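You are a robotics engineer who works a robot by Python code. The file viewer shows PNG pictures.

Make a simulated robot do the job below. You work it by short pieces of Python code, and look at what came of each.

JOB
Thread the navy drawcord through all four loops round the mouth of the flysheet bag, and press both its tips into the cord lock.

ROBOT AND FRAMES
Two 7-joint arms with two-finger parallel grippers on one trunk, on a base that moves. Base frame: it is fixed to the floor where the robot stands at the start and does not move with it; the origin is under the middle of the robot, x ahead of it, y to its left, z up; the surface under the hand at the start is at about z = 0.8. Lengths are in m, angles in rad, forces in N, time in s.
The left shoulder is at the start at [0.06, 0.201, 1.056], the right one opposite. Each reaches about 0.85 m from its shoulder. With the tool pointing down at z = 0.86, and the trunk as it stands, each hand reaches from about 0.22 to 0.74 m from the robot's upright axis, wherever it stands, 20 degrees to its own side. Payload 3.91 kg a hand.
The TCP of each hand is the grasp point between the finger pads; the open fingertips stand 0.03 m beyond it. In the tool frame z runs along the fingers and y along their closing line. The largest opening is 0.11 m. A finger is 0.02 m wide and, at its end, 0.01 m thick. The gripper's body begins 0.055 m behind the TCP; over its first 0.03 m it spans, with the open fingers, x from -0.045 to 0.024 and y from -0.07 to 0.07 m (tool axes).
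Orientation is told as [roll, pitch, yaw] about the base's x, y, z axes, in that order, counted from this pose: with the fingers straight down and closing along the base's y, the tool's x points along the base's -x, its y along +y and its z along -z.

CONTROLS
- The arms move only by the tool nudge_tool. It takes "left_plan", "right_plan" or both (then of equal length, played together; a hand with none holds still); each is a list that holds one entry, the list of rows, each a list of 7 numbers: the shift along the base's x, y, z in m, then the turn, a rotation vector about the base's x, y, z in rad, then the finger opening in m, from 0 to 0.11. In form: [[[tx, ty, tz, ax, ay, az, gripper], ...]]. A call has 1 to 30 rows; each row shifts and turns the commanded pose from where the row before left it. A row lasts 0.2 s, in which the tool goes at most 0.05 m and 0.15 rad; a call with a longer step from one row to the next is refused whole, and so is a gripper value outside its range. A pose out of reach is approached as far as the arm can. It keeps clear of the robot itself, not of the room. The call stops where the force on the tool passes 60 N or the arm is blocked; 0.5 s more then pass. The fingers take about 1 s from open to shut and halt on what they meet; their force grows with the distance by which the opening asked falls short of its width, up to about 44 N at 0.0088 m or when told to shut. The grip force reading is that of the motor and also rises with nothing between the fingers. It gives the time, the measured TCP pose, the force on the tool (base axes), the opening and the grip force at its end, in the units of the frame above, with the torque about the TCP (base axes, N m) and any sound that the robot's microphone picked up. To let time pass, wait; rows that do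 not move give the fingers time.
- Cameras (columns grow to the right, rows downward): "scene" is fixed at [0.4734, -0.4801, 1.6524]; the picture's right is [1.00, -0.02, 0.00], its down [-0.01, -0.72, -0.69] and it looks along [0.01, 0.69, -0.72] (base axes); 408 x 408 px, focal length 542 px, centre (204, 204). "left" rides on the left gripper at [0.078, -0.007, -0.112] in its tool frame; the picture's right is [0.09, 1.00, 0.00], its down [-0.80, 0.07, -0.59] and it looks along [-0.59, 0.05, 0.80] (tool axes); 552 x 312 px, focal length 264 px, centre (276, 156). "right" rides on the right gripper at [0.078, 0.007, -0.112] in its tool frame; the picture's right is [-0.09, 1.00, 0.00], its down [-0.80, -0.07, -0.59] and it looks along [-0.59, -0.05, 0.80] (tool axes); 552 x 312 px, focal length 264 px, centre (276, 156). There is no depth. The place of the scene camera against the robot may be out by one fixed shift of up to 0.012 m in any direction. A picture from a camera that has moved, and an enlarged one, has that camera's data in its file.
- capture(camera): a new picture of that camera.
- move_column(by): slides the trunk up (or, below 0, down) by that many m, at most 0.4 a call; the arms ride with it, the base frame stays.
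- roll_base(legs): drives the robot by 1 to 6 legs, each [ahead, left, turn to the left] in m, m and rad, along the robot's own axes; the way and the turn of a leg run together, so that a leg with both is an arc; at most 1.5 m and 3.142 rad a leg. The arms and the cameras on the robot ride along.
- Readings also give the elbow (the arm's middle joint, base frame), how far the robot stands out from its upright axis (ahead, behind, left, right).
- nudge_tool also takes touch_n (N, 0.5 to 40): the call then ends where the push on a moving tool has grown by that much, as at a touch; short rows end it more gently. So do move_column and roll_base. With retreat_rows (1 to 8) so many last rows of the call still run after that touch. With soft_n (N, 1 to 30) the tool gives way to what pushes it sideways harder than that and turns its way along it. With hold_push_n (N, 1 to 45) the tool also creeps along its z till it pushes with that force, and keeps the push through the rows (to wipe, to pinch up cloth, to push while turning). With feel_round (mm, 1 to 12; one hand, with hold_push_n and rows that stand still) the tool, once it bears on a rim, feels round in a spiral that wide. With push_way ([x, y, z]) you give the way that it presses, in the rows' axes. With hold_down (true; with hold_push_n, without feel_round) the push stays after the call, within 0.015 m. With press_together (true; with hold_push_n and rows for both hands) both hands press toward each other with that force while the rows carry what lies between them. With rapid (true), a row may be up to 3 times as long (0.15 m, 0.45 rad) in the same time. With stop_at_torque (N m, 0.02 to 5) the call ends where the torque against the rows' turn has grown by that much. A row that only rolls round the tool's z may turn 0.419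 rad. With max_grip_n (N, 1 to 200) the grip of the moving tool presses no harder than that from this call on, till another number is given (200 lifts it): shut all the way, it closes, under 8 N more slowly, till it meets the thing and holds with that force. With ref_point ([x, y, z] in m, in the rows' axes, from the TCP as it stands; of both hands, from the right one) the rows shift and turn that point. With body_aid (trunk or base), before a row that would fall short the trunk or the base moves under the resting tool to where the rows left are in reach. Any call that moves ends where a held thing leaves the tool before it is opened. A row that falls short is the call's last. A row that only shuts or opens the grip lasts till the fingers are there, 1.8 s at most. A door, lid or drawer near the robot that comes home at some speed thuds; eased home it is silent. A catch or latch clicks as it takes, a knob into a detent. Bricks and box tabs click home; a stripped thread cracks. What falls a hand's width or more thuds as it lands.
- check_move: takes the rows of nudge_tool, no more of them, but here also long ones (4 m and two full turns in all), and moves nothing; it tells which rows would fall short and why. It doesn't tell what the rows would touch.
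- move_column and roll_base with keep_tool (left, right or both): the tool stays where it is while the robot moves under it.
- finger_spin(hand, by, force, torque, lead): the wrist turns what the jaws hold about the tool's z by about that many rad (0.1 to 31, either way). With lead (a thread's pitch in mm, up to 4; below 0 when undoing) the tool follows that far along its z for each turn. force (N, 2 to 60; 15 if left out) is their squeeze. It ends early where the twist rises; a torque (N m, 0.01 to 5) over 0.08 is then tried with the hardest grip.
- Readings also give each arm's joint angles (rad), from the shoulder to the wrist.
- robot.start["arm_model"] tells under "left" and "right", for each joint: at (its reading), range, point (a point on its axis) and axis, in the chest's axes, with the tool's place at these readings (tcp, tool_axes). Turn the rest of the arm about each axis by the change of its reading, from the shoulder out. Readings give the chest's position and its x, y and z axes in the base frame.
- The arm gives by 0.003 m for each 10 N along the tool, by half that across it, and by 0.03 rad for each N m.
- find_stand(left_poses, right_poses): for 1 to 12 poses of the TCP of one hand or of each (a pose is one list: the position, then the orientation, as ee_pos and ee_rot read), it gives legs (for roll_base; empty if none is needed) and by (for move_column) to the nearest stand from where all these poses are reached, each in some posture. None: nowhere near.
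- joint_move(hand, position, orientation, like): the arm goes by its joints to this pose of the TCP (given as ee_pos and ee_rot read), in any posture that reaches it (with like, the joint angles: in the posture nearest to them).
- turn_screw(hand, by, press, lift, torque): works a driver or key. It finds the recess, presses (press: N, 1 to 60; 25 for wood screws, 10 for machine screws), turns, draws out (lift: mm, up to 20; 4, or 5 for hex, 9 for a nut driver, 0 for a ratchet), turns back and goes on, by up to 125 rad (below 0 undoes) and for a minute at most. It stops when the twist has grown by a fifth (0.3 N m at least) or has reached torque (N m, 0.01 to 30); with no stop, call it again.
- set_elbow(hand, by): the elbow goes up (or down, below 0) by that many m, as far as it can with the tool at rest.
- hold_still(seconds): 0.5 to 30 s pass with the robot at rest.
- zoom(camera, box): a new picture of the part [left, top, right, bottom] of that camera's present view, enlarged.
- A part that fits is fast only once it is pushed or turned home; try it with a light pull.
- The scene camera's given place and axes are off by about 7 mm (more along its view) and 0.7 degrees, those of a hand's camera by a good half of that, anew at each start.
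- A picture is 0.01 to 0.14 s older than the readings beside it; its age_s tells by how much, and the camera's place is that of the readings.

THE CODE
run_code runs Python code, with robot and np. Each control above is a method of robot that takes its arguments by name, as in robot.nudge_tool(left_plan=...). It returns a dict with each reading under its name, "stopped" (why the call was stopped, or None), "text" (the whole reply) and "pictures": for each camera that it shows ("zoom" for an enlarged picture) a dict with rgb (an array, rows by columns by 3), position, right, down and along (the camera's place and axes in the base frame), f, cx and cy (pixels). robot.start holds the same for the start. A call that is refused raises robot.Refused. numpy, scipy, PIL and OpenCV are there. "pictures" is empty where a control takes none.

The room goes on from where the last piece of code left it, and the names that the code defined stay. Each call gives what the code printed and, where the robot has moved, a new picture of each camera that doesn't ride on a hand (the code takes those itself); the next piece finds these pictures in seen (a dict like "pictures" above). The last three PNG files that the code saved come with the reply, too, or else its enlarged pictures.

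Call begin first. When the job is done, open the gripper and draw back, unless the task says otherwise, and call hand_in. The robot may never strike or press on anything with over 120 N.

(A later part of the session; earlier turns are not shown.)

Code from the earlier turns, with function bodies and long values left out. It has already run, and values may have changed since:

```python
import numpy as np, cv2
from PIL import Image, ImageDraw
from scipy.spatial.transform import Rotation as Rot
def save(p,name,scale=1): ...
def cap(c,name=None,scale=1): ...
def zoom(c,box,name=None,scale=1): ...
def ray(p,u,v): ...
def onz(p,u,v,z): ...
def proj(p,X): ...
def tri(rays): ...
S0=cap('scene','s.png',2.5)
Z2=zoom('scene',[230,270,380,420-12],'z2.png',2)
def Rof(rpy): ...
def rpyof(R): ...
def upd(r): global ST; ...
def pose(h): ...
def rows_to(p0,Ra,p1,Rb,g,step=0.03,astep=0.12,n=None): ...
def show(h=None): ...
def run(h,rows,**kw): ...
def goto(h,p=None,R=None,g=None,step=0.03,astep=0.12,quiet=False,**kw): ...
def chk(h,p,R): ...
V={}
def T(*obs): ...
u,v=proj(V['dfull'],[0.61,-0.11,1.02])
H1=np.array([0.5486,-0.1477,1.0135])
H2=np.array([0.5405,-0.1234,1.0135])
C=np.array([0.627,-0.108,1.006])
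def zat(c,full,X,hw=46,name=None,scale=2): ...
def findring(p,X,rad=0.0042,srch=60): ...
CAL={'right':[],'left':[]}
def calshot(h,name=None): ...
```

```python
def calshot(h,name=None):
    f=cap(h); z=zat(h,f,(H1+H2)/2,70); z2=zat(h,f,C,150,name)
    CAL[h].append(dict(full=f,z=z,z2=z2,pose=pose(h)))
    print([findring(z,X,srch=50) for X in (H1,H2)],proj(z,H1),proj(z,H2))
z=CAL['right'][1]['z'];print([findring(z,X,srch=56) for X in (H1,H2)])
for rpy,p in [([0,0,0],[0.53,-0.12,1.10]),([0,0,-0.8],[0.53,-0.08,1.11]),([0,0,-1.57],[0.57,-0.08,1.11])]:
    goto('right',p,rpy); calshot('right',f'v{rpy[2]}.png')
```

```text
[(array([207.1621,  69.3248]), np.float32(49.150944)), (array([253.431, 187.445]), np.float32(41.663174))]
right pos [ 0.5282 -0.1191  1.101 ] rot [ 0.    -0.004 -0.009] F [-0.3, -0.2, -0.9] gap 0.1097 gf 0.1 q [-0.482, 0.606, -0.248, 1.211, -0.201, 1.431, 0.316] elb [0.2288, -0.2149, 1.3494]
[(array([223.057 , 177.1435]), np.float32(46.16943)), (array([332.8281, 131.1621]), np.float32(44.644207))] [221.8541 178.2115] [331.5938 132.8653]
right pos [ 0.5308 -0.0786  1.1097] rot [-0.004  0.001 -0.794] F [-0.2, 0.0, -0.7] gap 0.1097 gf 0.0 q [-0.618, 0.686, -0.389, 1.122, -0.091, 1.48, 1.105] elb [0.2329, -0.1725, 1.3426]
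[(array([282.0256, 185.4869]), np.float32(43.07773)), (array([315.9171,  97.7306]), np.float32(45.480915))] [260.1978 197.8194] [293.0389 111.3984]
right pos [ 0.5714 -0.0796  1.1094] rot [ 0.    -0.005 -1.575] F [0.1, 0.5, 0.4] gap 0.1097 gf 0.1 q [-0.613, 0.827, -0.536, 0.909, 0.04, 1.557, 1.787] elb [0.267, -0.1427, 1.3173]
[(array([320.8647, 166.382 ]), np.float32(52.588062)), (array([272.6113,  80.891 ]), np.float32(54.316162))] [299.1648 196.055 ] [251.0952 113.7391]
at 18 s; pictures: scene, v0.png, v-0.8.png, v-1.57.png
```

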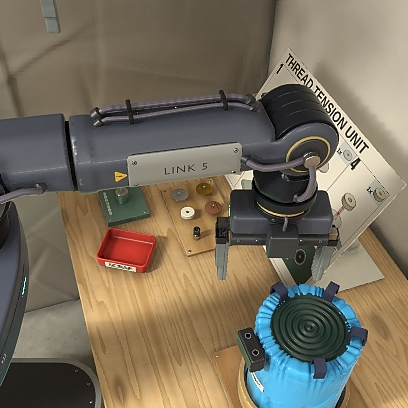

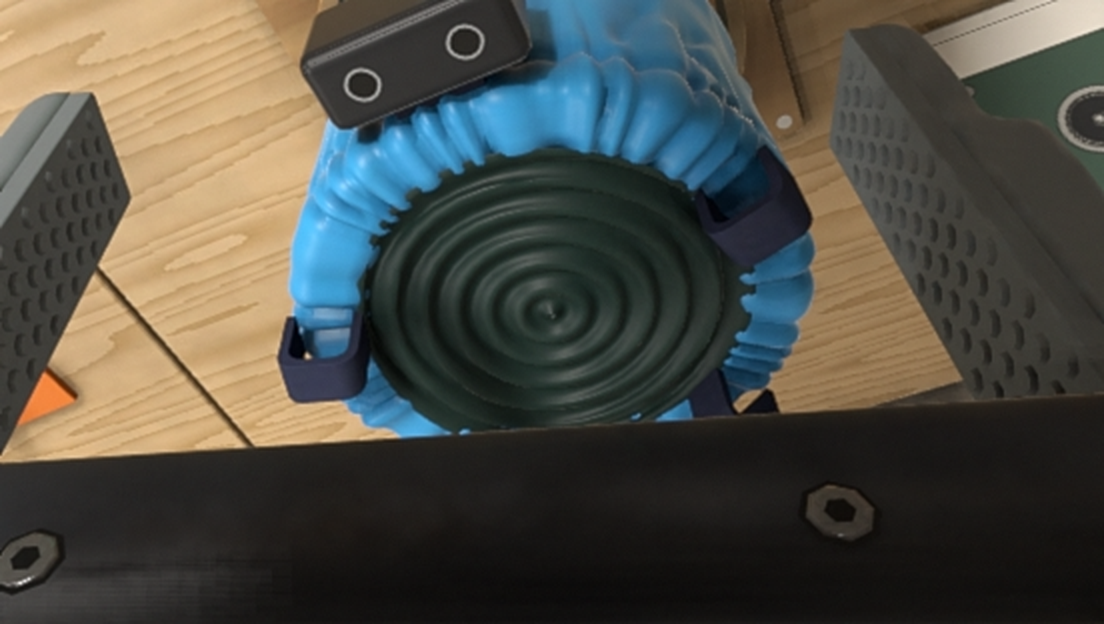

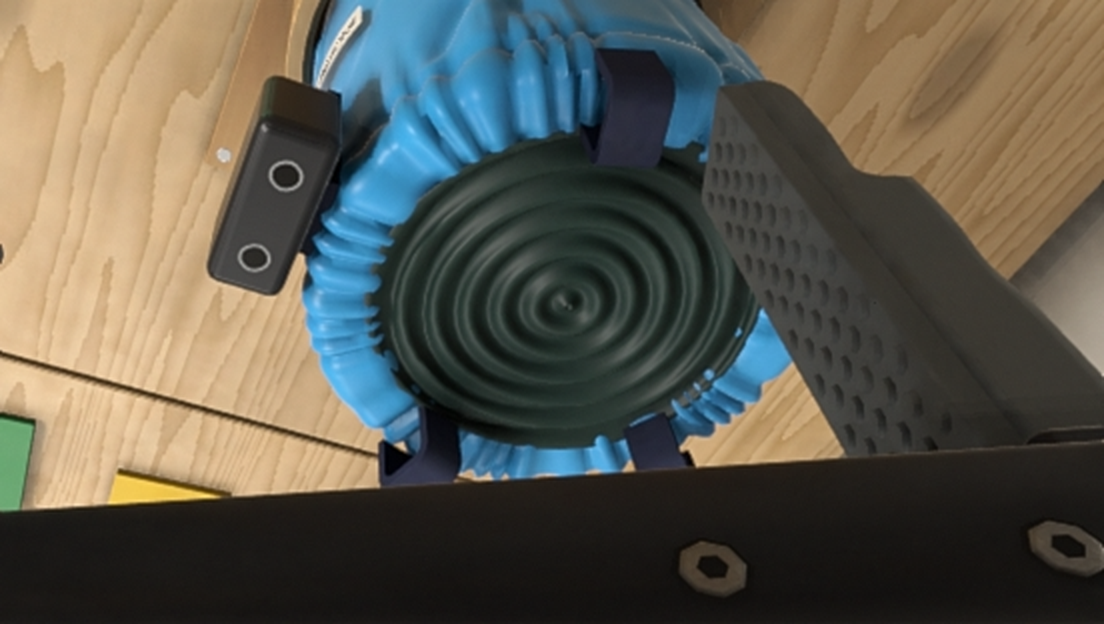

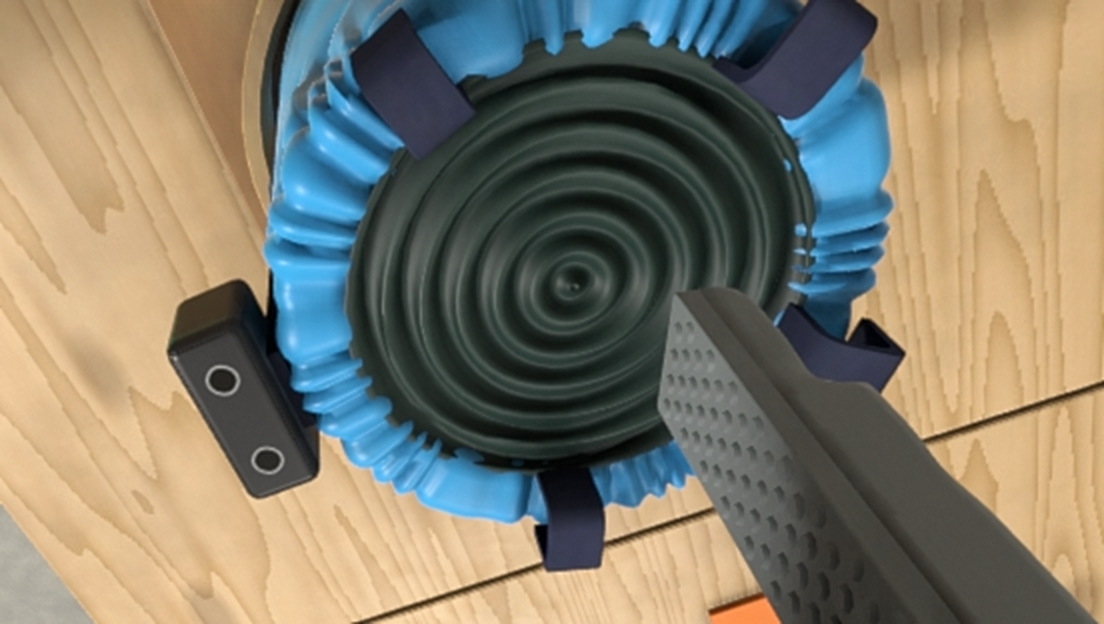

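```python
for i,(rpy,p) in enumerate([([0,-0.6,0],[0.47,-0.14,1.06]),([0,-0.6,0.7],[0.50,-0.20,1.06]),([0,0.4,0],[0.56,-0.12,1.11])]):
    if i==0: goto('right',[0.50,-0.12,1.13],[0,0,0])
    if i==2: goto('right',[0.50,-0.14,1.13],[0,0,0])
    print(chk('right',p,rpy))
    goto('right',p,rpy); calshot('right',f'w{i}.png')
```

```text
right pos [ 0.4992 -0.1216  1.1309] rot [0.002 0.003 0.01 ] F [0.2, -0.5, -1.0] gap 0.1097 gf 0.1 q [-0.518, 0.513, -0.234, 1.257, -0.216, 1.494, 0.325] elb [0.2029, -0.2246, 1.3575]
every row is in reach
right pos [ 0.4687 -0.1423  1.0611] rot [-0.002 -0.595 -0.003] F [0.7, 0.2, 0.3] gap 0.1097 gf 0.0 q [-0.716, 0.213, -0.38, 2.019, -0.798, 0.586, 0.86] elb [0.1146, -0.2708, 1.3826]
[(array([215.4171, 130.764 ]), np.float32(43.667133)), (array([328.6986, 103.5628]), np.float32(39.63045))] [221.2699 168.213 ] [333.3008 143.3208]
every row is in reach
right pos [ 0.5015 -0.198   1.0585] rot [ 0.006 -0.604  0.699] F [0.8, -0.1, 0.3] gap 0.1097 gf 0.0 q [0.0, 0.223, -0.033, 1.826, 0.143, 0.654, -0.908] elb [0.1333, -0.3147, 1.3656]
[(array([189.2352, 109.8352]), np.float32(31.196447)), (array([303.8535, 120.8152]), np.float32(26.835772))] [219.5824 150.9309] [330.6905 160.6307]
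right pos [ 0.4993 -0.1411  1.1287] rot [-0.001  0.008 -0.003] F [0.4, 0.8, 0.4] gap 0.1097 gf 0.0 q [-0.492, 0.494, -0.246, 1.272, -0.22, 1.491, 0.304] elb [0.2014, -0.2313, 1.3616]
right hand would fall short: row 2 (row 2: joint 6 at its end (1 is at the shoulder); short by 0.008 m and 0.052 rad; the last pose is in reach with the trunk moved by 0.05 m; with body_aid the robot looks for a place from which the rows are in reach)
right pos [ 0.5513 -0.1214  1.1119] rot [0.001 0.348 0.   ] F [0.6, 1.6, 0.1] gap 0.1097 gf 0.0 q [-0.374, 0.941, -0.305, 0.623, -0.031, 2.007, 0.194] elb [0.3155, -0.1733, 1.277]
[(array([224.8327, 200.5983]), np.float32(41.235672)), (array([329.795 , 154.9808]), np.float32(41.000996))] [223.9976 178.4988] [329.2208 133.1623]
at 27 s; pictures: scene, w0.png, w1.png, w2.png
```

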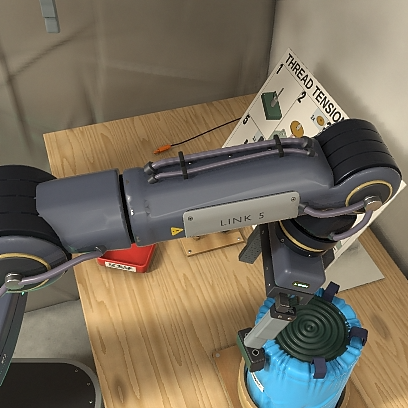

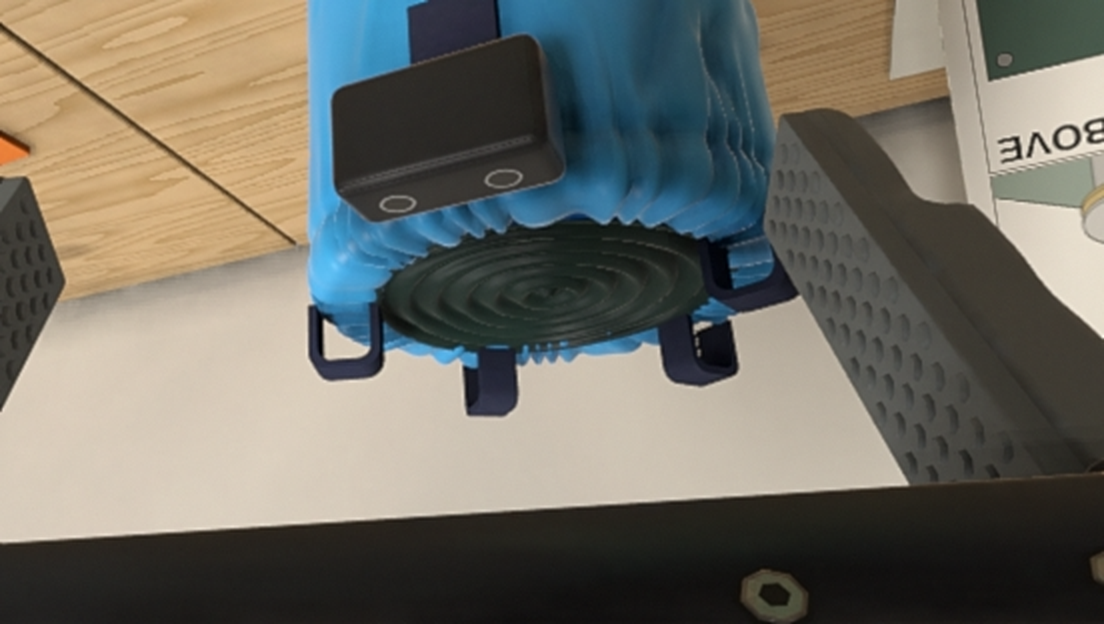

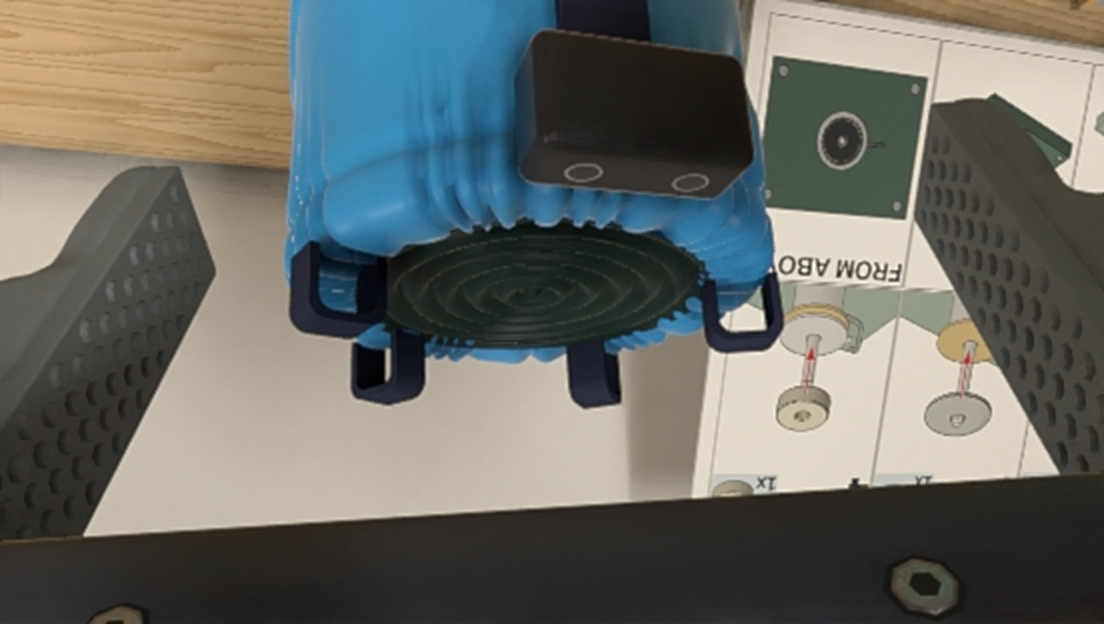

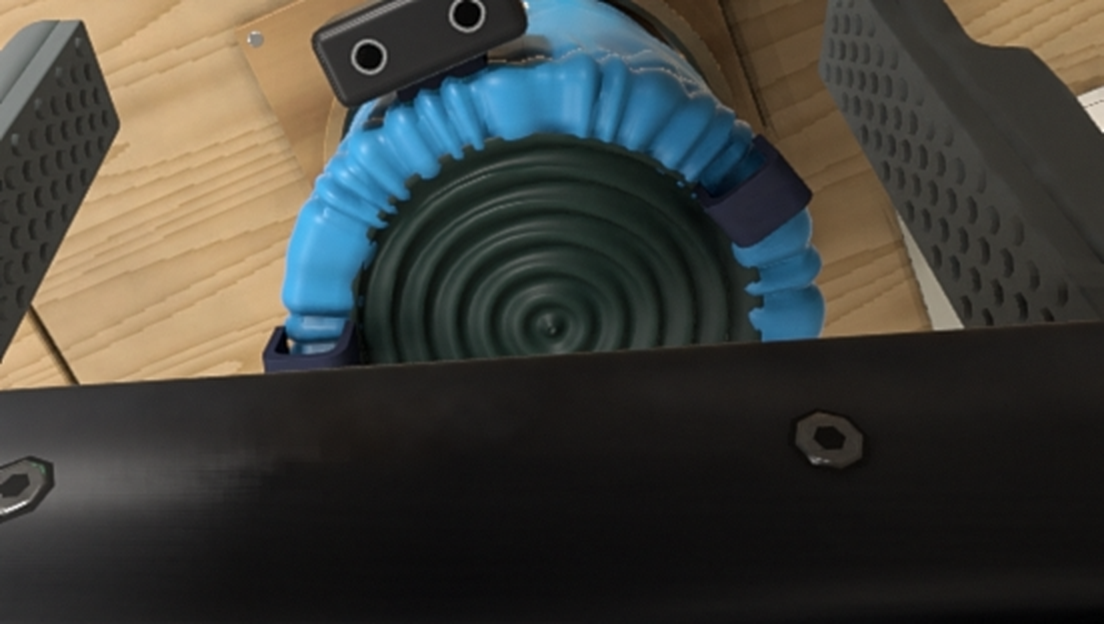

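```python
from scipy.optimize import least_squares
def corr(p,x):
    M=np.array([p['right'],p['down'],p['along']]).T
    U,_,Wt=np.linalg.svd(M);M=U@Wt
    M2=M@Rot.from_rotvec(x[3:6]).as_matrix()
    q=dict(p);q['position']=np.array(p['position'])+M@x[:3];q['right'],q['down'],q['along']=M2.T
    return q
obs=[]
for k in 'abcd':
    for n,X in (('h1',H1),('h2',H2)): obs.append((V[k],n,findring(V[k],X,srch=14)[0]))
for c in CAL['right']:
    for n,X in (('h1',H1),('h2',H2)): obs.append((c['z'],n,findring(c['z'],X,srch=54)[0]))
cr=CAL['right']
for i,uv in enumerate([(533,312),(513,293),(550,313),(566,302),(574,286),(550,292),(537,292),(553,327)]): obs.append((cr[i]['z2'],'c',np.array(uv)/2))
for p,uv in [(V['a'],(561,392)),(V['b'],(566,369)),(V['d'],(573,329))]: obs.append((p,'c',np.array(uv)/2))
for p,uv in [(V['a'],(1052,287)),(V['b'],(1046,244)),(V['c'],(982,244)),(cr[0]['z2'],(984,463)),(cr[2]['z2'],(1099,118)),(cr[6]['z2'],(842,141))]: obs.append((p,'dial',np.array(uv)/2))
for p,uv in [(V['a'],(290,112)),(V['b'],(300,71)),(V['c'],(230,70)),(V['d'],(371,35)),(cr[3]['z2'],(223,156)),(cr[7]['z2'],(255,39))]: obs.append((p,'s1',np.array(uv)/2))
for p,uv in [(V['a'],(785,305)),(V['d'],(838,204)),(cr[2]['z2'],(784,122))]: obs.append((p,'s2',np.array(uv)/2))
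names=['h1','h2','c','dial','s1','s2']
X0=[tri([ray(p,*uv) for p,n,uv in obs if n==m])[0] for m in names]
def res(x):
    P=dict(zip(names,x[6:].reshape(-1,3)));o=[]
    for p,n,uv in obs:
        q=corr(p,x[:6]); dist=np.linalg.norm(P[n]-q['position'])
        o+=list((proj(q,P[n])-uv)/p['f']*dist/np.hypot(0.0004,0.002*dist))
    o+=list(x[:3]/0.004)+list(x[3:6]/0.007)
    return np.array(o)
s=least_squares(res,np.r_[np.zeros(6),np.ravel(X0)],x_scale=0.001)
print(s.x[:6],np.sqrt(np.diag(np.linalg.inv(s.jac.T@s.jac)))[:12]);PT=dict(zip(names,s.x[6:].reshape(-1,3)));print(PT)
print(np.std(s.fun),s.fun.round(1))
XC={'right':s.x[:6].copy(),'left':np.zeros(6),'scene':np.zeros(6)}
obsR=obs
goto('right',[0.48,-0.14,1.16],[0,0,0])
```

```text
[ 0.0017 -0.0017  0.0128 -0.0005 -0.0008  0.0021] [0.0007 0.0008 0.0008 0.0029 0.0027 0.002  0.0003 0.0002 0.0006 0.0003 0.0002 0.0006]
{'h1': array([ 0.5557, -0.1466,  1.001 ]), 'h2': array([ 0.5475, -0.1222,  1.001 ]), 'c': array([ 0.6323, -0.1073,  0.9963]), 'dial': array([0.6696, 0.117 , 0.8617]), 's1': array([ 0.5743, -0.2228,  0.8128]), 's2': array([0.6871, 0.0064, 0.8155])}
0.6651596081324267 [-0.2 -0.2 -0.2 -0.1  0.4  0.5  0.3  0.5 -1.1  0.1 -0.9  0.   0.1 -0.4  0.  -0.4 -1.9 -0.8 -1.8 -0.7  0.2  0.   0.2 -0.   0.2  0.4  0.1  0.4 -0.9
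  0.2 -1.   0.2  0.  -0.3 -0.  -0.3  1.2  0.   1.3  0.   1.4  0.4  1.3  0.4  0.7 -0.   0.7  0.  -1.1 -0.8 -0.1  0.2  0.7 -0.4  0.   1.  -0.3 -0.7
  0.7  0.1  0.1  0.2  0.   0.1 -0.9 -0.6  0.6  0.2 -0.3 -0.  -0.4  0.3 -0.1  0.2 -0.   0.5 -0.5 -0.7  0.3  0.1  1.6 -0.2 -0.1 -0.4  0.9  0.9 -0.7
 -0.3 -0.4  0.1 -0.3  0.3  0.7 -0.5 -0.6 -0.   0.4 -0.4  0.2  0.4  0.4 -0.4  3.2 -0.1 -0.1  0.3]
right pos [ 0.4813 -0.1418  1.1602] rot [ 0.004 -0.004 -0.001] F [0.2, -0.6, 0.3] gap 0.1097 gf 0.0 q [-0.595, 0.443, -0.349, 1.264, -0.188, 1.548, 0.283] elb [0.1817, -0.2293, 1.3718]
at 28 s; pictures: scene
```

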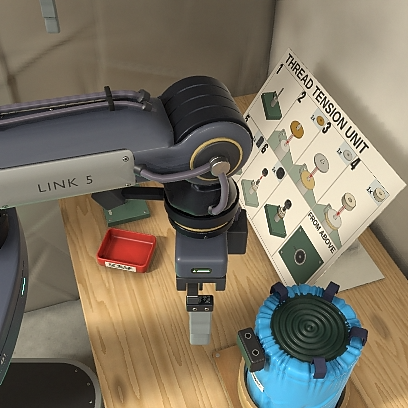

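```python
def res2(x):
    P=dict(zip(names,x[8:].reshape(-1,3)));o=[]
    for p,n,uv in obs:
        q=corr(p,x[:6]); q['f']=q['f']*(1+x[6]); dist=np.linalg.norm(P[n]-q['position'])
        w=(proj(q,P[n])-[q['cx'],q['cy']])/q['f']; w=w*(1+x[7]*(w@w))*q['f']+[q['cx'],q['cy']]
        o+=list((w-uv)/p['f']*dist/np.hypot(0.0004,0.002*dist))
    o+=list(x[:3]/[0.004,0.004,0.012])+list(x[3:6]/0.007)+[x[6]/0.05,x[7]/0.1]
    return np.array(o)
s2=least_squares(res2,np.r_[np.zeros(8),np.ravel(X0)],x_scale=0.001)
print(s2.x[:8],np.sqrt(np.diag(np.linalg.inv(s2.jac.T@s2.jac)))[:8],np.std(s2.fun));print(s2.x[8:].reshape(-1,3))
f=cap('right');p0,Ra=pose('right')
for x in (np.zeros(6),XC['right']):
    q=corr(f,x)
    print([ (proj(q,p0+Ra@np.array(t))*2).round() for t in [(0.01,-0.055,0.03),(-0.01,-0.055,0.03),(0.01,0.055,0.03),(-0.01,0.055,0.03)]])
zoom('right',[120,80,220,180],'z.png',2);zoom('right',[330,70,430,170],'z1.png',2)
```

```text
[ 0.0015 -0.0016  0.0138  0.0005 -0.      0.0016 -0.0034  0.0042] [0.0007 0.001  0.0025 0.0037 0.0029 0.002  0.0102 0.0055] 0.58485317229904
[[ 0.5557 -0.1466  1.0008]
 [ 0.5475 -0.1222  1.0008]
 [ 0.6322 -0.1072  0.9961]
 [ 0.6697  0.1175  0.8607]
 [ 0.5742 -0.2228  0.8123]
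 [ 0.6864  0.0066  0.8159]]
[array([363., 226.]), array([381., 282.]), array([737., 197.]), array([729., 257.])]
[array([340., 225.]), array([362., 286.]), array([748., 192.]), array([739., 258.])]
at 28 s; pictures: z.png, z1.png
```

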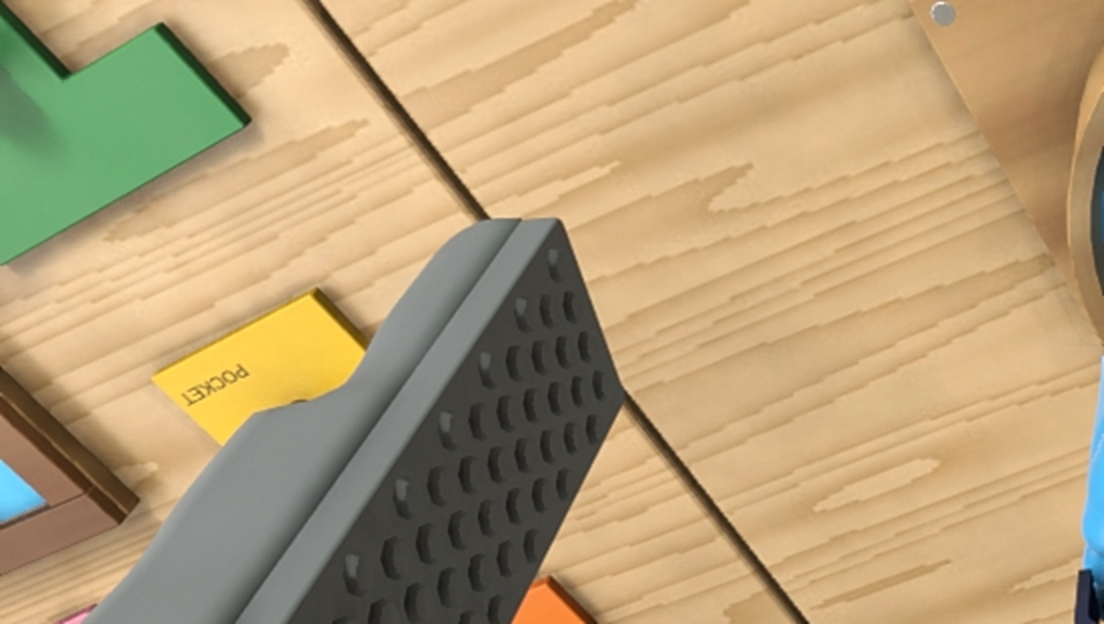

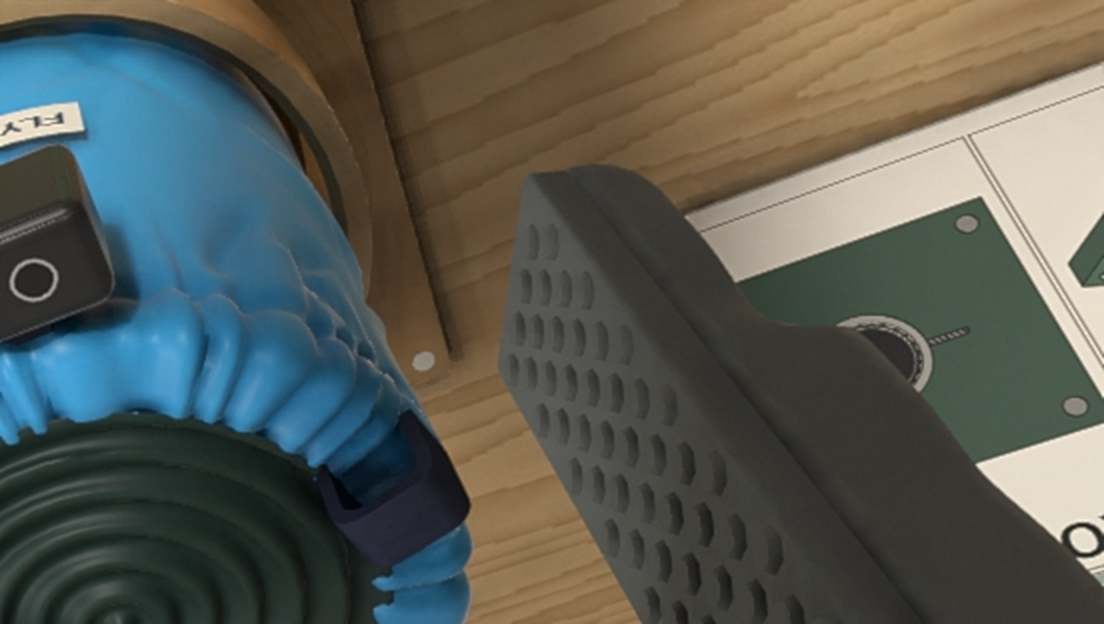

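```python
XC['right']=s2.x[:6].copy(); XC['right'][2]=0.0133
H1,H2,C=PT['h1'].copy(),PT['h2'].copy(),PT['c'].copy()
goto('right',[0.35,-0.36,1.22],[0,0,0])
goto('left',[0.45,0.1,1.2],[0,0,-0.4])
for i,(rpy,p) in enumerate([([0,0,-0.8],[0.53,-0.08,1.11]),([0,0,-1.57],[0.56,-0.08,1.11]),([0,0,0.0],[0.53,-0.11,1.11])]):
    print(chk('left',p,rpy))
    goto('left',p,rpy); calshot('left',f'w{i}.png')
```

```text
right pos [ 0.3505 -0.3564  1.2195] rot [-0.005  0.008  0.002] F [0.4, 0.0, 0.5] gap 0.1097 gf 0.2 q [-0.433, -0.047, -0.464, 1.414, -0.384, 1.752, -0.106] elb [0.0447, -0.3213, 1.3688]
left pos [0.4504 0.0991 1.1998] rot [ 0.    -0.005 -0.399] F [0.1, 0.2, -0.7] gap 0.1098 gf 0.0 q [-0.014, 0.487, 0.791, 1.234, -0.6, 1.784, 0.326] elb [0.2159, 0.3041, 1.3381]
every row is in reach
left pos [ 0.5299 -0.0795  1.1106] rot [ 0.001  0.002 -0.804] F [0.3, 1.0, -0.2] gap 0.1098 gf 0.1 q [-0.398, 1.042, 0.735, 0.754, -0.845, 1.77, 0.058] elb [0.3264, 0.1558, 1.2552]
[(array([226.7964, 204.2611]), np.float32(30.482925)), (array([275.2618, 124.2962]), np.float32(37.11902))] [252.7336 194.0128] [300.3761 115.7635]
every row is in reach
left pos [ 0.5588 -0.0797  1.1086] rot [-0.007  0.001 -1.569] F [0.0, -0.6, -0.3] gap 0.1098 gf 0.0 q [-0.438, 1.145, 0.756, 0.525, -0.925, 1.845, -0.815] elb [0.3362, 0.1261, 1.2332]
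[(array([273.142 , 210.3752]), np.float32(29.102377)), (array([244.7117, 120.5227]), np.float32(36.986088))] [289.007  198.8678] [261.8853 110.5866]
every row is in reach
left pos [ 0.5285 -0.1117  1.1106] rot [0.007 0.    0.   ] F [-0.7, -0.3, -0.7] gap 0.1098 gf 0.0 q [-0.506, 1.105, 0.646, 0.616, -0.805, 1.792, 0.841] elb [0.3253, 0.1164, 1.25]
[(array([196.4592, 179.199 ]), np.float32(45.981)), (array([308.3306, 153.7541]), np.float32(46.82654))] [222.1987 168.3019] [330.6873 143.2962]
at 42 s; pictures: scene, w0.png, w1.png, w2.png
```

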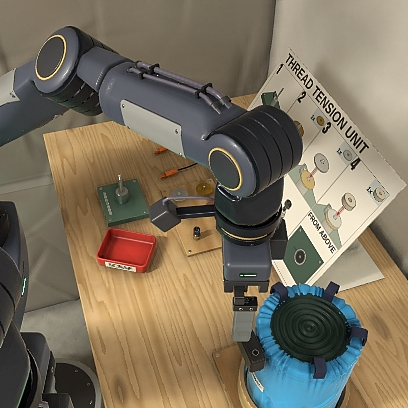

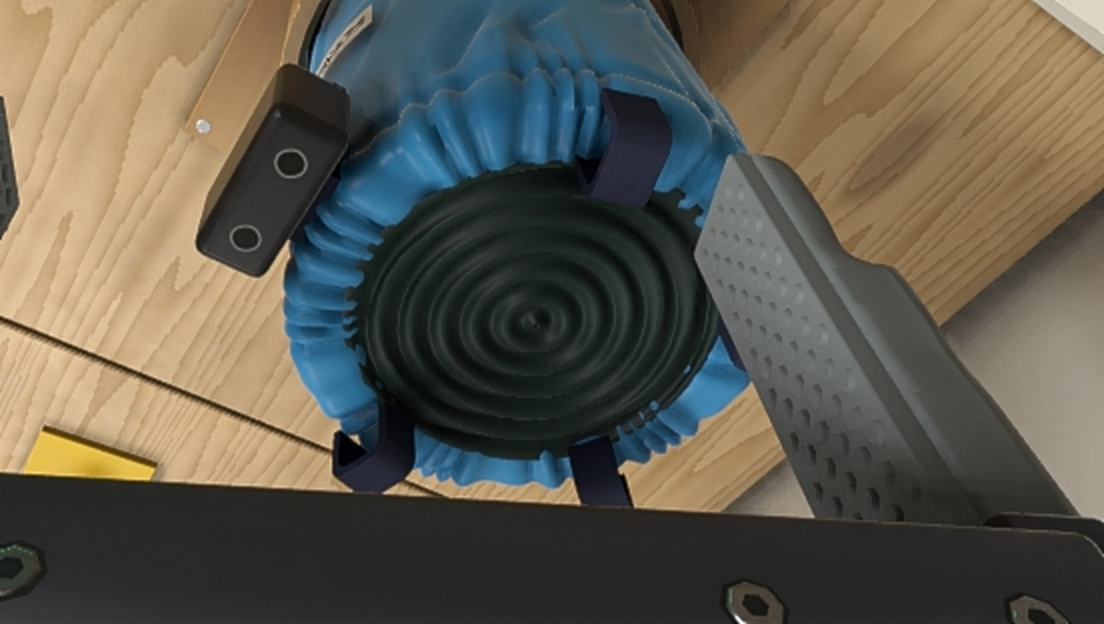

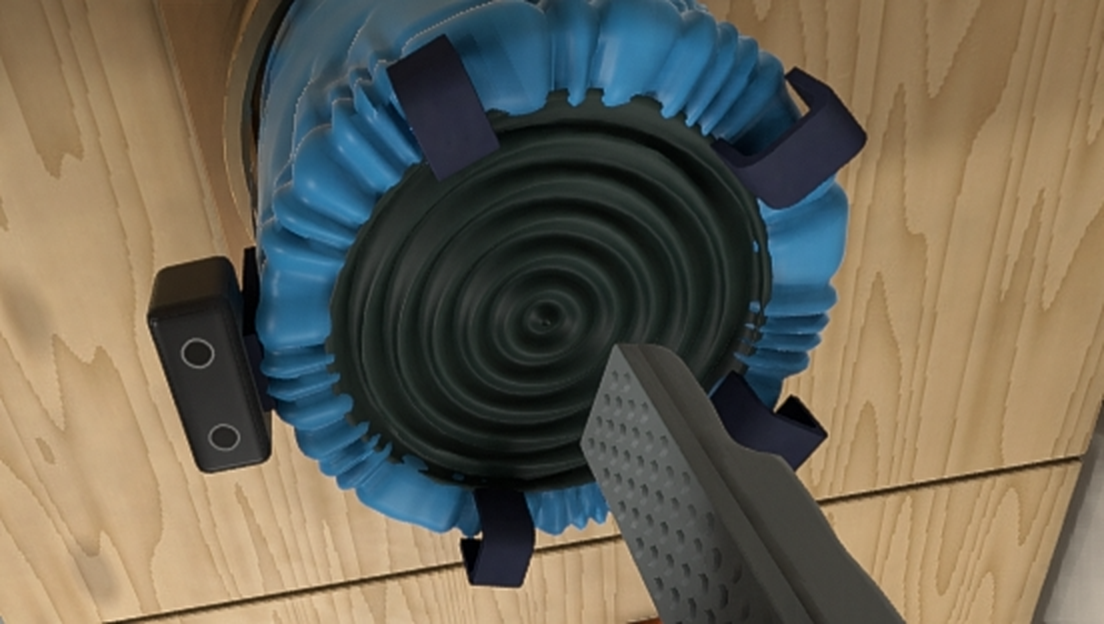

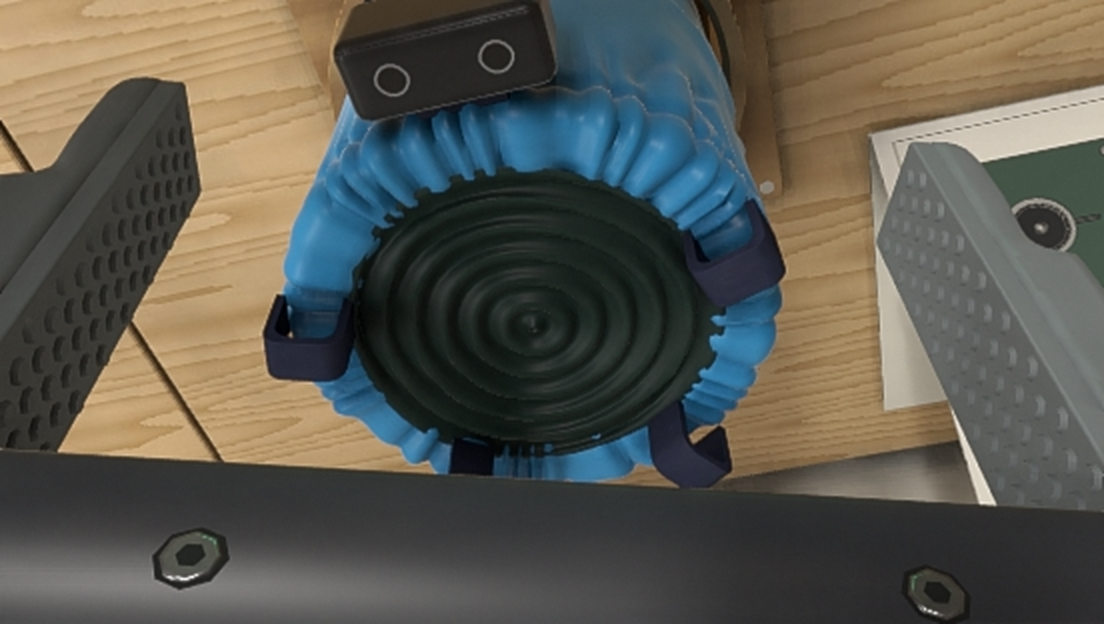

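```python
goto('left',[0.48,-0.06,1.07],[0,-0.6,-0.3]); calshot('left','w3.png')
cl=CAL['left'];obsL=[]
for c in cl:
    for n,X in (('h1',H1),('h2',H2)): obsL.append((c['z'],n,findring(c['z'],X,srch=54)[0]))
for i,uv in enumerate([(536,322),(546,320),(534,324)]): obsL.append((cl[i]['z2'],'c',np.array(uv)/2))
obsL+=[(cl[0]['z2'],'s1',np.array([204,127])/2),(cl[2]['z2'],'s2',np.array([767,187])/2),(cl[2]['z2'],'dial',np.array([1040,228])/2)]
def resJ(x):
    P=dict(zip(names,x[12:].reshape(-1,3)));o=[]
    for ob,xx in ((obsR,x[:6]),(obsL,x[6:12])):
        for p,n,uv in ob:
            q=corr(p,xx); dist=np.linalg.norm(P[n]-q['position'])
            o+=list((proj(q,P[n])-uv)/p['f']*dist/np.hypot(0.0004,0.002*dist))
        o+=list(xx[:3]/[0.004,0.004,0.012])+list(xx[3:6]/0.007)
    return np.array(o)
s=least_squares(resJ,np.r_[np.zeros(12),np.ravel(X0)],x_scale=0.001)
print(s.x[:12].reshape(2,6),np.sqrt(np.diag(np.linalg.inv(s.jac.T@s.jac)))[:12]);PT=dict(zip(names,s.x[12:].reshape(-1,3)));print(PT)
print(np.std(s.fun),s.fun[-36:].round(1))
XC['right']=s.x[:6].copy();XC['left']=s.x[6:12].copy()
H1,H2,C=PT['h1'].copy(),PT['h2'].copy(),PT['c'].copy()
p0,Ra=cl[2]['pose'];q=corr(cl[2]['z2'],XC['left'])
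print([ (proj(q,p0+Ra@np.array(t))*2).round() for t in [(0.01,-0.055,0.03),(-0.01,-0.055,0.03),(0.01,0.055,0.03),(-0.01,0.055,0.03)]])
```

```text
left pos [ 0.4811 -0.0581  1.0681] rot [ 0.004 -0.605 -0.305] F [0.1, 0.1, 0.5] gap 0.1098 gf 0.1 q [-0.26, 0.616, 0.646, 1.724, -1.182, 0.925, 1.122] elb [0.2509, 0.2491, 1.3325]
[(array([209.9882, 179.2341]), np.float32(23.673574)), (array([294.1436, 154.2461]), np.float32(28.60763))] [236.2591 168.2058] [318.1791 143.0803]
[[ 0.0019 -0.0012  0.0131  0.001  -0.0017  0.0024]
 [ 0.0018 -0.004   0.0068 -0.0033  0.0108 -0.0009]] [0.0006 0.0007 0.0008 0.0026 0.0025 0.0019 0.0009 0.001  0.0013 0.0036 0.0033 0.0035]
{'h1': array([ 0.5559, -0.1466,  1.0013]), 'h2': array([ 0.5477, -0.1222,  1.0013]), 'c': array([ 0.6324, -0.1073,  0.9963]), 'dial': array([0.6698, 0.1167, 0.8616]), 's1': array([ 0.5742, -0.223 ,  0.8124]), 's2': array([0.6871, 0.0061, 0.8153])}
0.6589976446829071 [-0.2  0.3  1.5  0.6  1.5  0.7 -1.3  0.2 -1.2  0.1  0.4 -0.9  0.4 -0.8 -0.5 -0.5 -0.6 -0.5  1.2  0.7 -1.8  0.5  0.3 -0.1  0.5  0.6  0.1 -0.   0.1
 -0.4  0.5 -1.   0.6 -0.5  1.5 -0.1]
[array([184.,  67.]), array([201., 183.]), array([907., 128.]), array([871., 234.])]
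at 44 s; pictures: scene, w3.png
```

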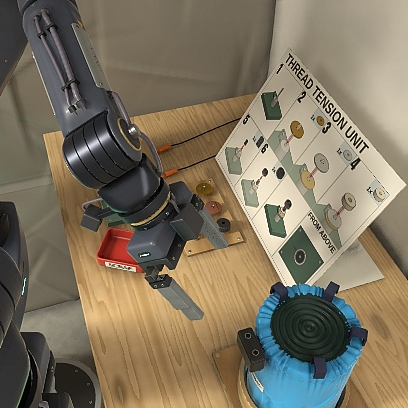

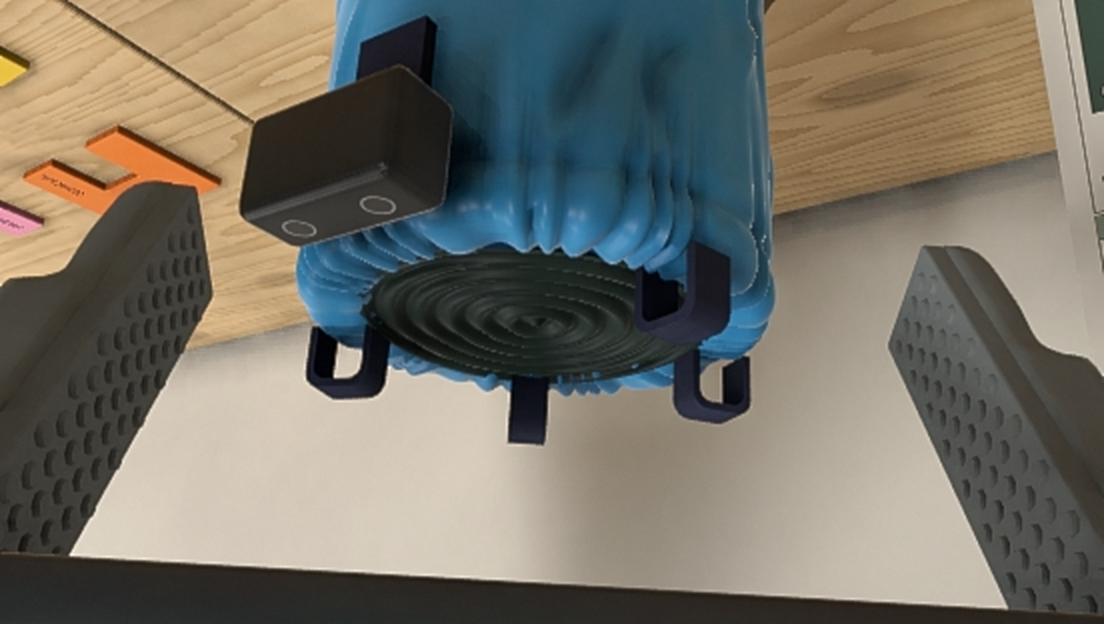

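```python
goto('left',[0.42,0.05,1.2],[0,0,0])
fR=cap('right');pR=pose('right')
FO=[('right',fR,pR,[(171.4,115.1),(181.5,142.5),(376.3,97.9),(371.5,129.6)]),('left',cl[2]['z2'],cl[2]['pose'],np.array([(183,82),(201,191),(912,143),(877,243)])/2)]
def resK(x):
    o=list(resJ(x[3:]));w,zt,hy=x[:3]
    for (h,p,(p0,Ra),uvs),xx in zip(FO,(x[3:9],x[9:15])):
        q=corr(p,xx)
        for t,uv in zip([(w,-hy,zt),(-w,-hy,zt),(w,hy,zt),(-w,hy,zt)],uvs):
            o+=list((proj(q,p0+Ra@np.array(t))-uv)/q['f']*0.16/0.0003)
    o+=[(w-0.01)/0.001,(zt-0.03)/0.001,(hy-0.055)/0.001]
    return np.array(o)
s3=least_squares(resK,np.r_[0.01,0.03,0.055,s.x],x_scale=0.001)
print(s3.x[:3],s3.x[3:15].reshape(2,6),s3.x[15:].reshape(-1,3),np.std(s3.fun),s3.fun[-19:].round(1))
XC['right']=s3.x[3:9].copy();XC['left']=s3.x[9:15].copy();PT=dict(zip(names,s3.x[15:].reshape(-1,3)))
H1,H2,C=PT['h1'].copy(),PT['h2'].copy(),PT['c'].copy()
cR=lambda p:corr(p,XC['right']); cL=lambda p:corr(p,XC['left'])
# loop top centres
LT=[T((cR(V['a']),371,438,2),(cR(V['b']),370,423,2),(cR(V['c']),414,423,2),(cR(cr[5]['z2']),346,374,2),(cL(cl[3]['z2']),346,392,2)),
T((cR(V['a']),518,573,2),(cR(V['b']),524,550,2),(cR(cr[5]['z2']),490,412,2),(cL(cl[3]['z2']),527,440,2),(cL(cl[1]['z2']),785,435,2)),
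T((cR(V['a']),720,500,2),(cR(V['b']),733,480,2),(cR(cr[5]['z2']),702,380,2),(cL(cl[3]['z2']),711,417,2),(cL(cl[1]['z2']),808,158,2)),
T((cR(V['a']),724,298,2),(cR(V['b']),742,282,2),(cR(cr[6]['z2']),741,347,2),(cR(V['c']),838,277,2),(cL(cl[1]['z2']),455,135,2))]
for X,e in LT: print(X,e,np.hypot(*(X-C)[:2]),np.degrees(np.arctan2(X[1]-C[1],X[0]-C[0])))
X=(H1+H2)/2;print(np.hypot(*(X-C)[:2]),np.degrees(np.arctan2(X[1]-C[1],X[0]-C[0])))
```

```text
left pos [0.4207 0.0478 1.2017] rot [-0.003  0.004  0.002] F [-0.1, 0.4, -0.3] gap 0.1098 gf 0.2 q [-0.154, 0.492, 0.761, 1.269, -0.557, 1.77, 0.862] elb [0.2173, 0.2836, 1.3459]
[0.0094 0.0308 0.0552] [[ 0.0027  0.0003  0.0135  0.0061 -0.0035  0.0001]
 [ 0.001  -0.0079  0.0082 -0.0153  0.0138 -0.0047]] [[ 0.556  -0.1463  1.0014]
 [ 0.5478 -0.122   1.0013]
 [ 0.6322 -0.1071  0.9963]
 [ 0.6695  0.1167  0.8605]
 [ 0.5737 -0.2231  0.8132]
 [ 0.6842  0.0049  0.8198]] 0.9013482477903411 [ 0.2  0.8  0.7  3.3 -0.1  1.1  0.8 -0.2  0.1 -1.5 -0.7 -1.8 -0.4 -0.2 -0.5 -0.8 -0.6  0.8  0.2]
[ 0.634  -0.1694  1.017 ] [0.8724 1.1637 0.6165 1.7244 0.7853] 0.06231834696678224 -88.38931203379713
[ 0.6932 -0.1258  1.0158] [1.1326 1.0826 2.2225 2.2358 4.5139] 0.0638271447197474 -17.106215381504075
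[ 0.667  -0.0563  1.0172] [0.4834 0.7875 2.0044 0.9195 1.3978] 0.06149340169429164 55.55273340849791
[ 0.5965 -0.0575  1.0165] [1.722  0.4393 1.2868 0.8664 0.6629] 0.061116265278246124 125.77565776905767
0.08479089855706093 -161.36042978039913
at 46 s; pictures: scene
```

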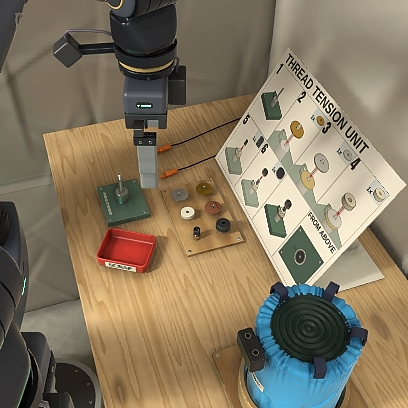

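```python
def loop_outline(c,th,W=0.021,w=0.012,zt=1.017,zb=0.995,t=0.002):
    er=np.array([np.cos(th),np.sin(th),0]);et=np.array([-np.sin(th),np.cos(th),0]);ez=np.array([0,0,1.])
    segs=[]
    for s in (-w/2,w/2):
        for WW,z1 in ((W/2,zt),(W/2-t,zt-t)):
            segs.append([np.array([c[0],c[1],0])+er*a+et*s+ez*z for a,z in [(-WW,zb),(-WW,z1),(WW,z1),(WW,zb)]])
    return segs
def overlay(p,segs,name,scale=2,col=(255,255,0),pts=()):
    im=Image.fromarray(p['rgb']);im=im.resize((im.width*scale,im.height*scale),Image.LANCZOS);d=ImageDraw.Draw(im)
    for sg in segs: d.line([tuple(proj(p,X)*scale) for X in sg],fill=col,width=1)
    for X in pts:
        u,v=proj(p,X)*scale; d.ellipse([u-2,v-2,u+2,v+2],fill=(0,255,0))
    if name: im.save(name)
    return im
th0=np.radians(-161.2)
TH=[th0+np.radians(72)*k for k in (1,2,3,4)]
LC=[C+0.062*np.array([np.cos(t),np.sin(t),0]) for t in TH]
segs=sum([loop_outline(c,t) for c,t in zip(LC,TH)],[])
overlay(cR(cr[5]['z2']),segs,'o1.png',3).crop((400,250,1300,700)).resize((1350,675)).save('o1.png')
overlay(cR(cr[6]['z2']),segs,'o2.png',3).crop((400,250,1300,700)).resize((1350,675)).save('o2.png')
overlay(cR(cr[0]['z2']),segs,'o3.png',2);
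```

```text
at 46 s; pictures: o1.png, o2.png, o3.png
```

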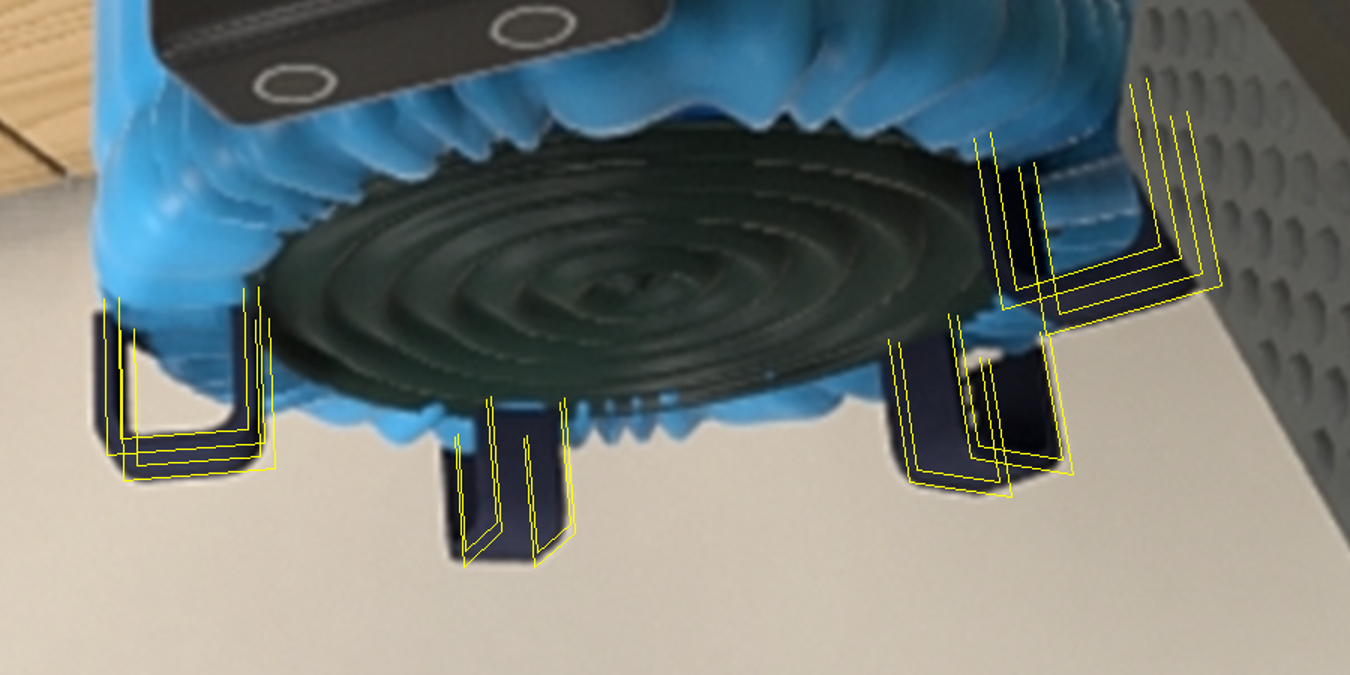

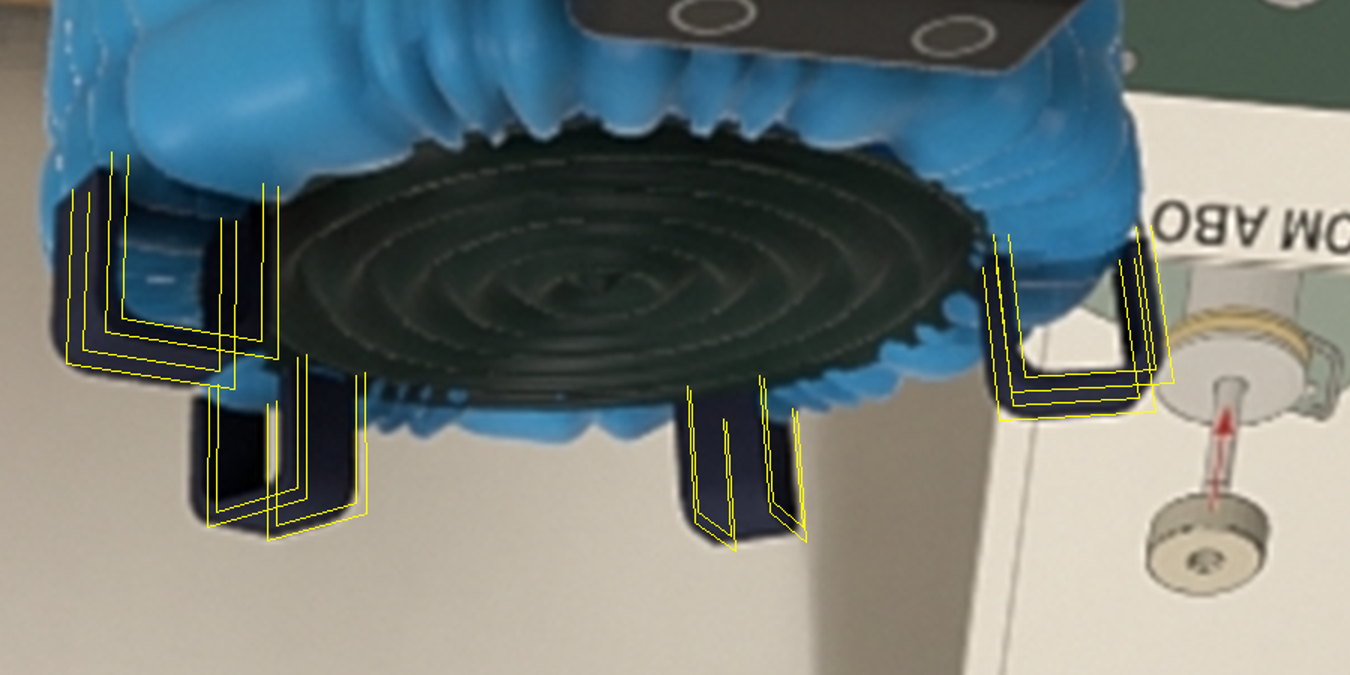

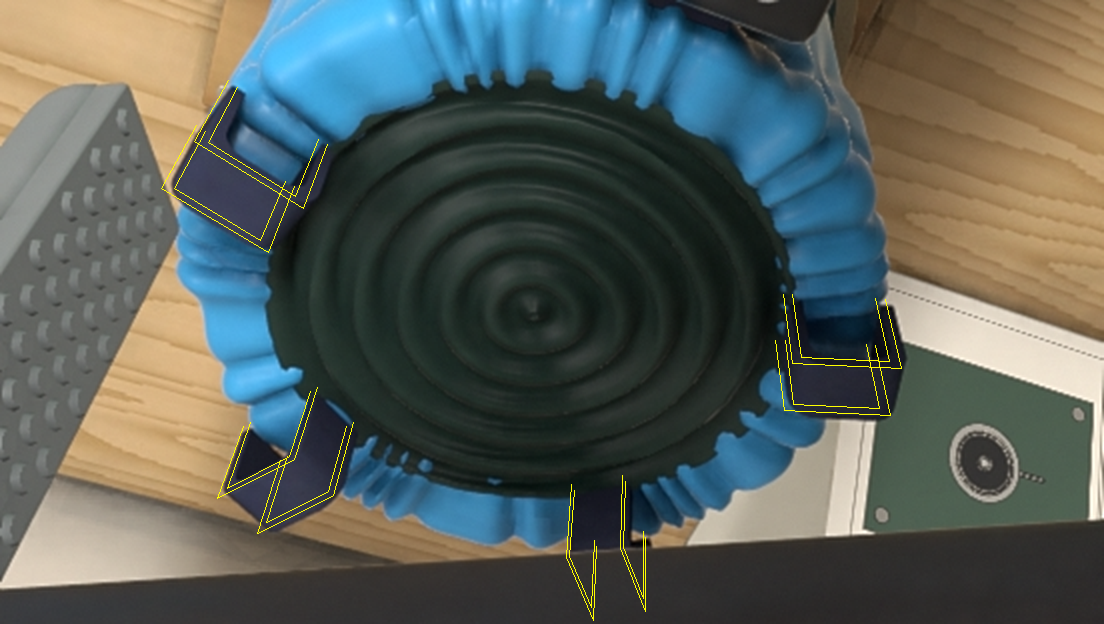

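```python
goto('left',[0.36,0.38,1.15],[0,0,0.5])
goto('left',[0.42,0.44,1.02],[0,0,0.5])
V['e']=cL(cap('left','l.png',2))
goto('left',[0.39,0.42,0.92],[0,0,0.5])
V['f']=cL(cap('left','l1.png',2))
```

```text
left pos [0.3602 0.3828 1.1507] rot [0.006 0.002 0.509] F [-0.4, -0.6, -0.1] gap 0.1098 gf 0.1 q [0.543, -0.016, 0.318, 1.571, -0.342, 1.51, 0.291] elb [0.0518, 0.3149, 1.3745]
left pos [0.4193 0.4387 1.0188] rot [-0.01  -0.003  0.497] F [-0.1, -1.0, -0.4] gap 0.1098 gf 0.1 q [0.677, 0.291, 0.305, 1.566, -0.433, 1.187, 0.246] elb [0.1376, 0.367, 1.338]
left pos [0.3904 0.4195 0.9199] rot [ 0.004 -0.001  0.499] F [0.1, 0.2, -0.9] gap 0.1098 gf 0.0 q [0.689, 0.365, 0.234, 1.817, -0.527, 0.871, 0.344] elb [0.1536, 0.3841, 1.3274]
at 52 s; pictures: scene, l.png, l1.png
```

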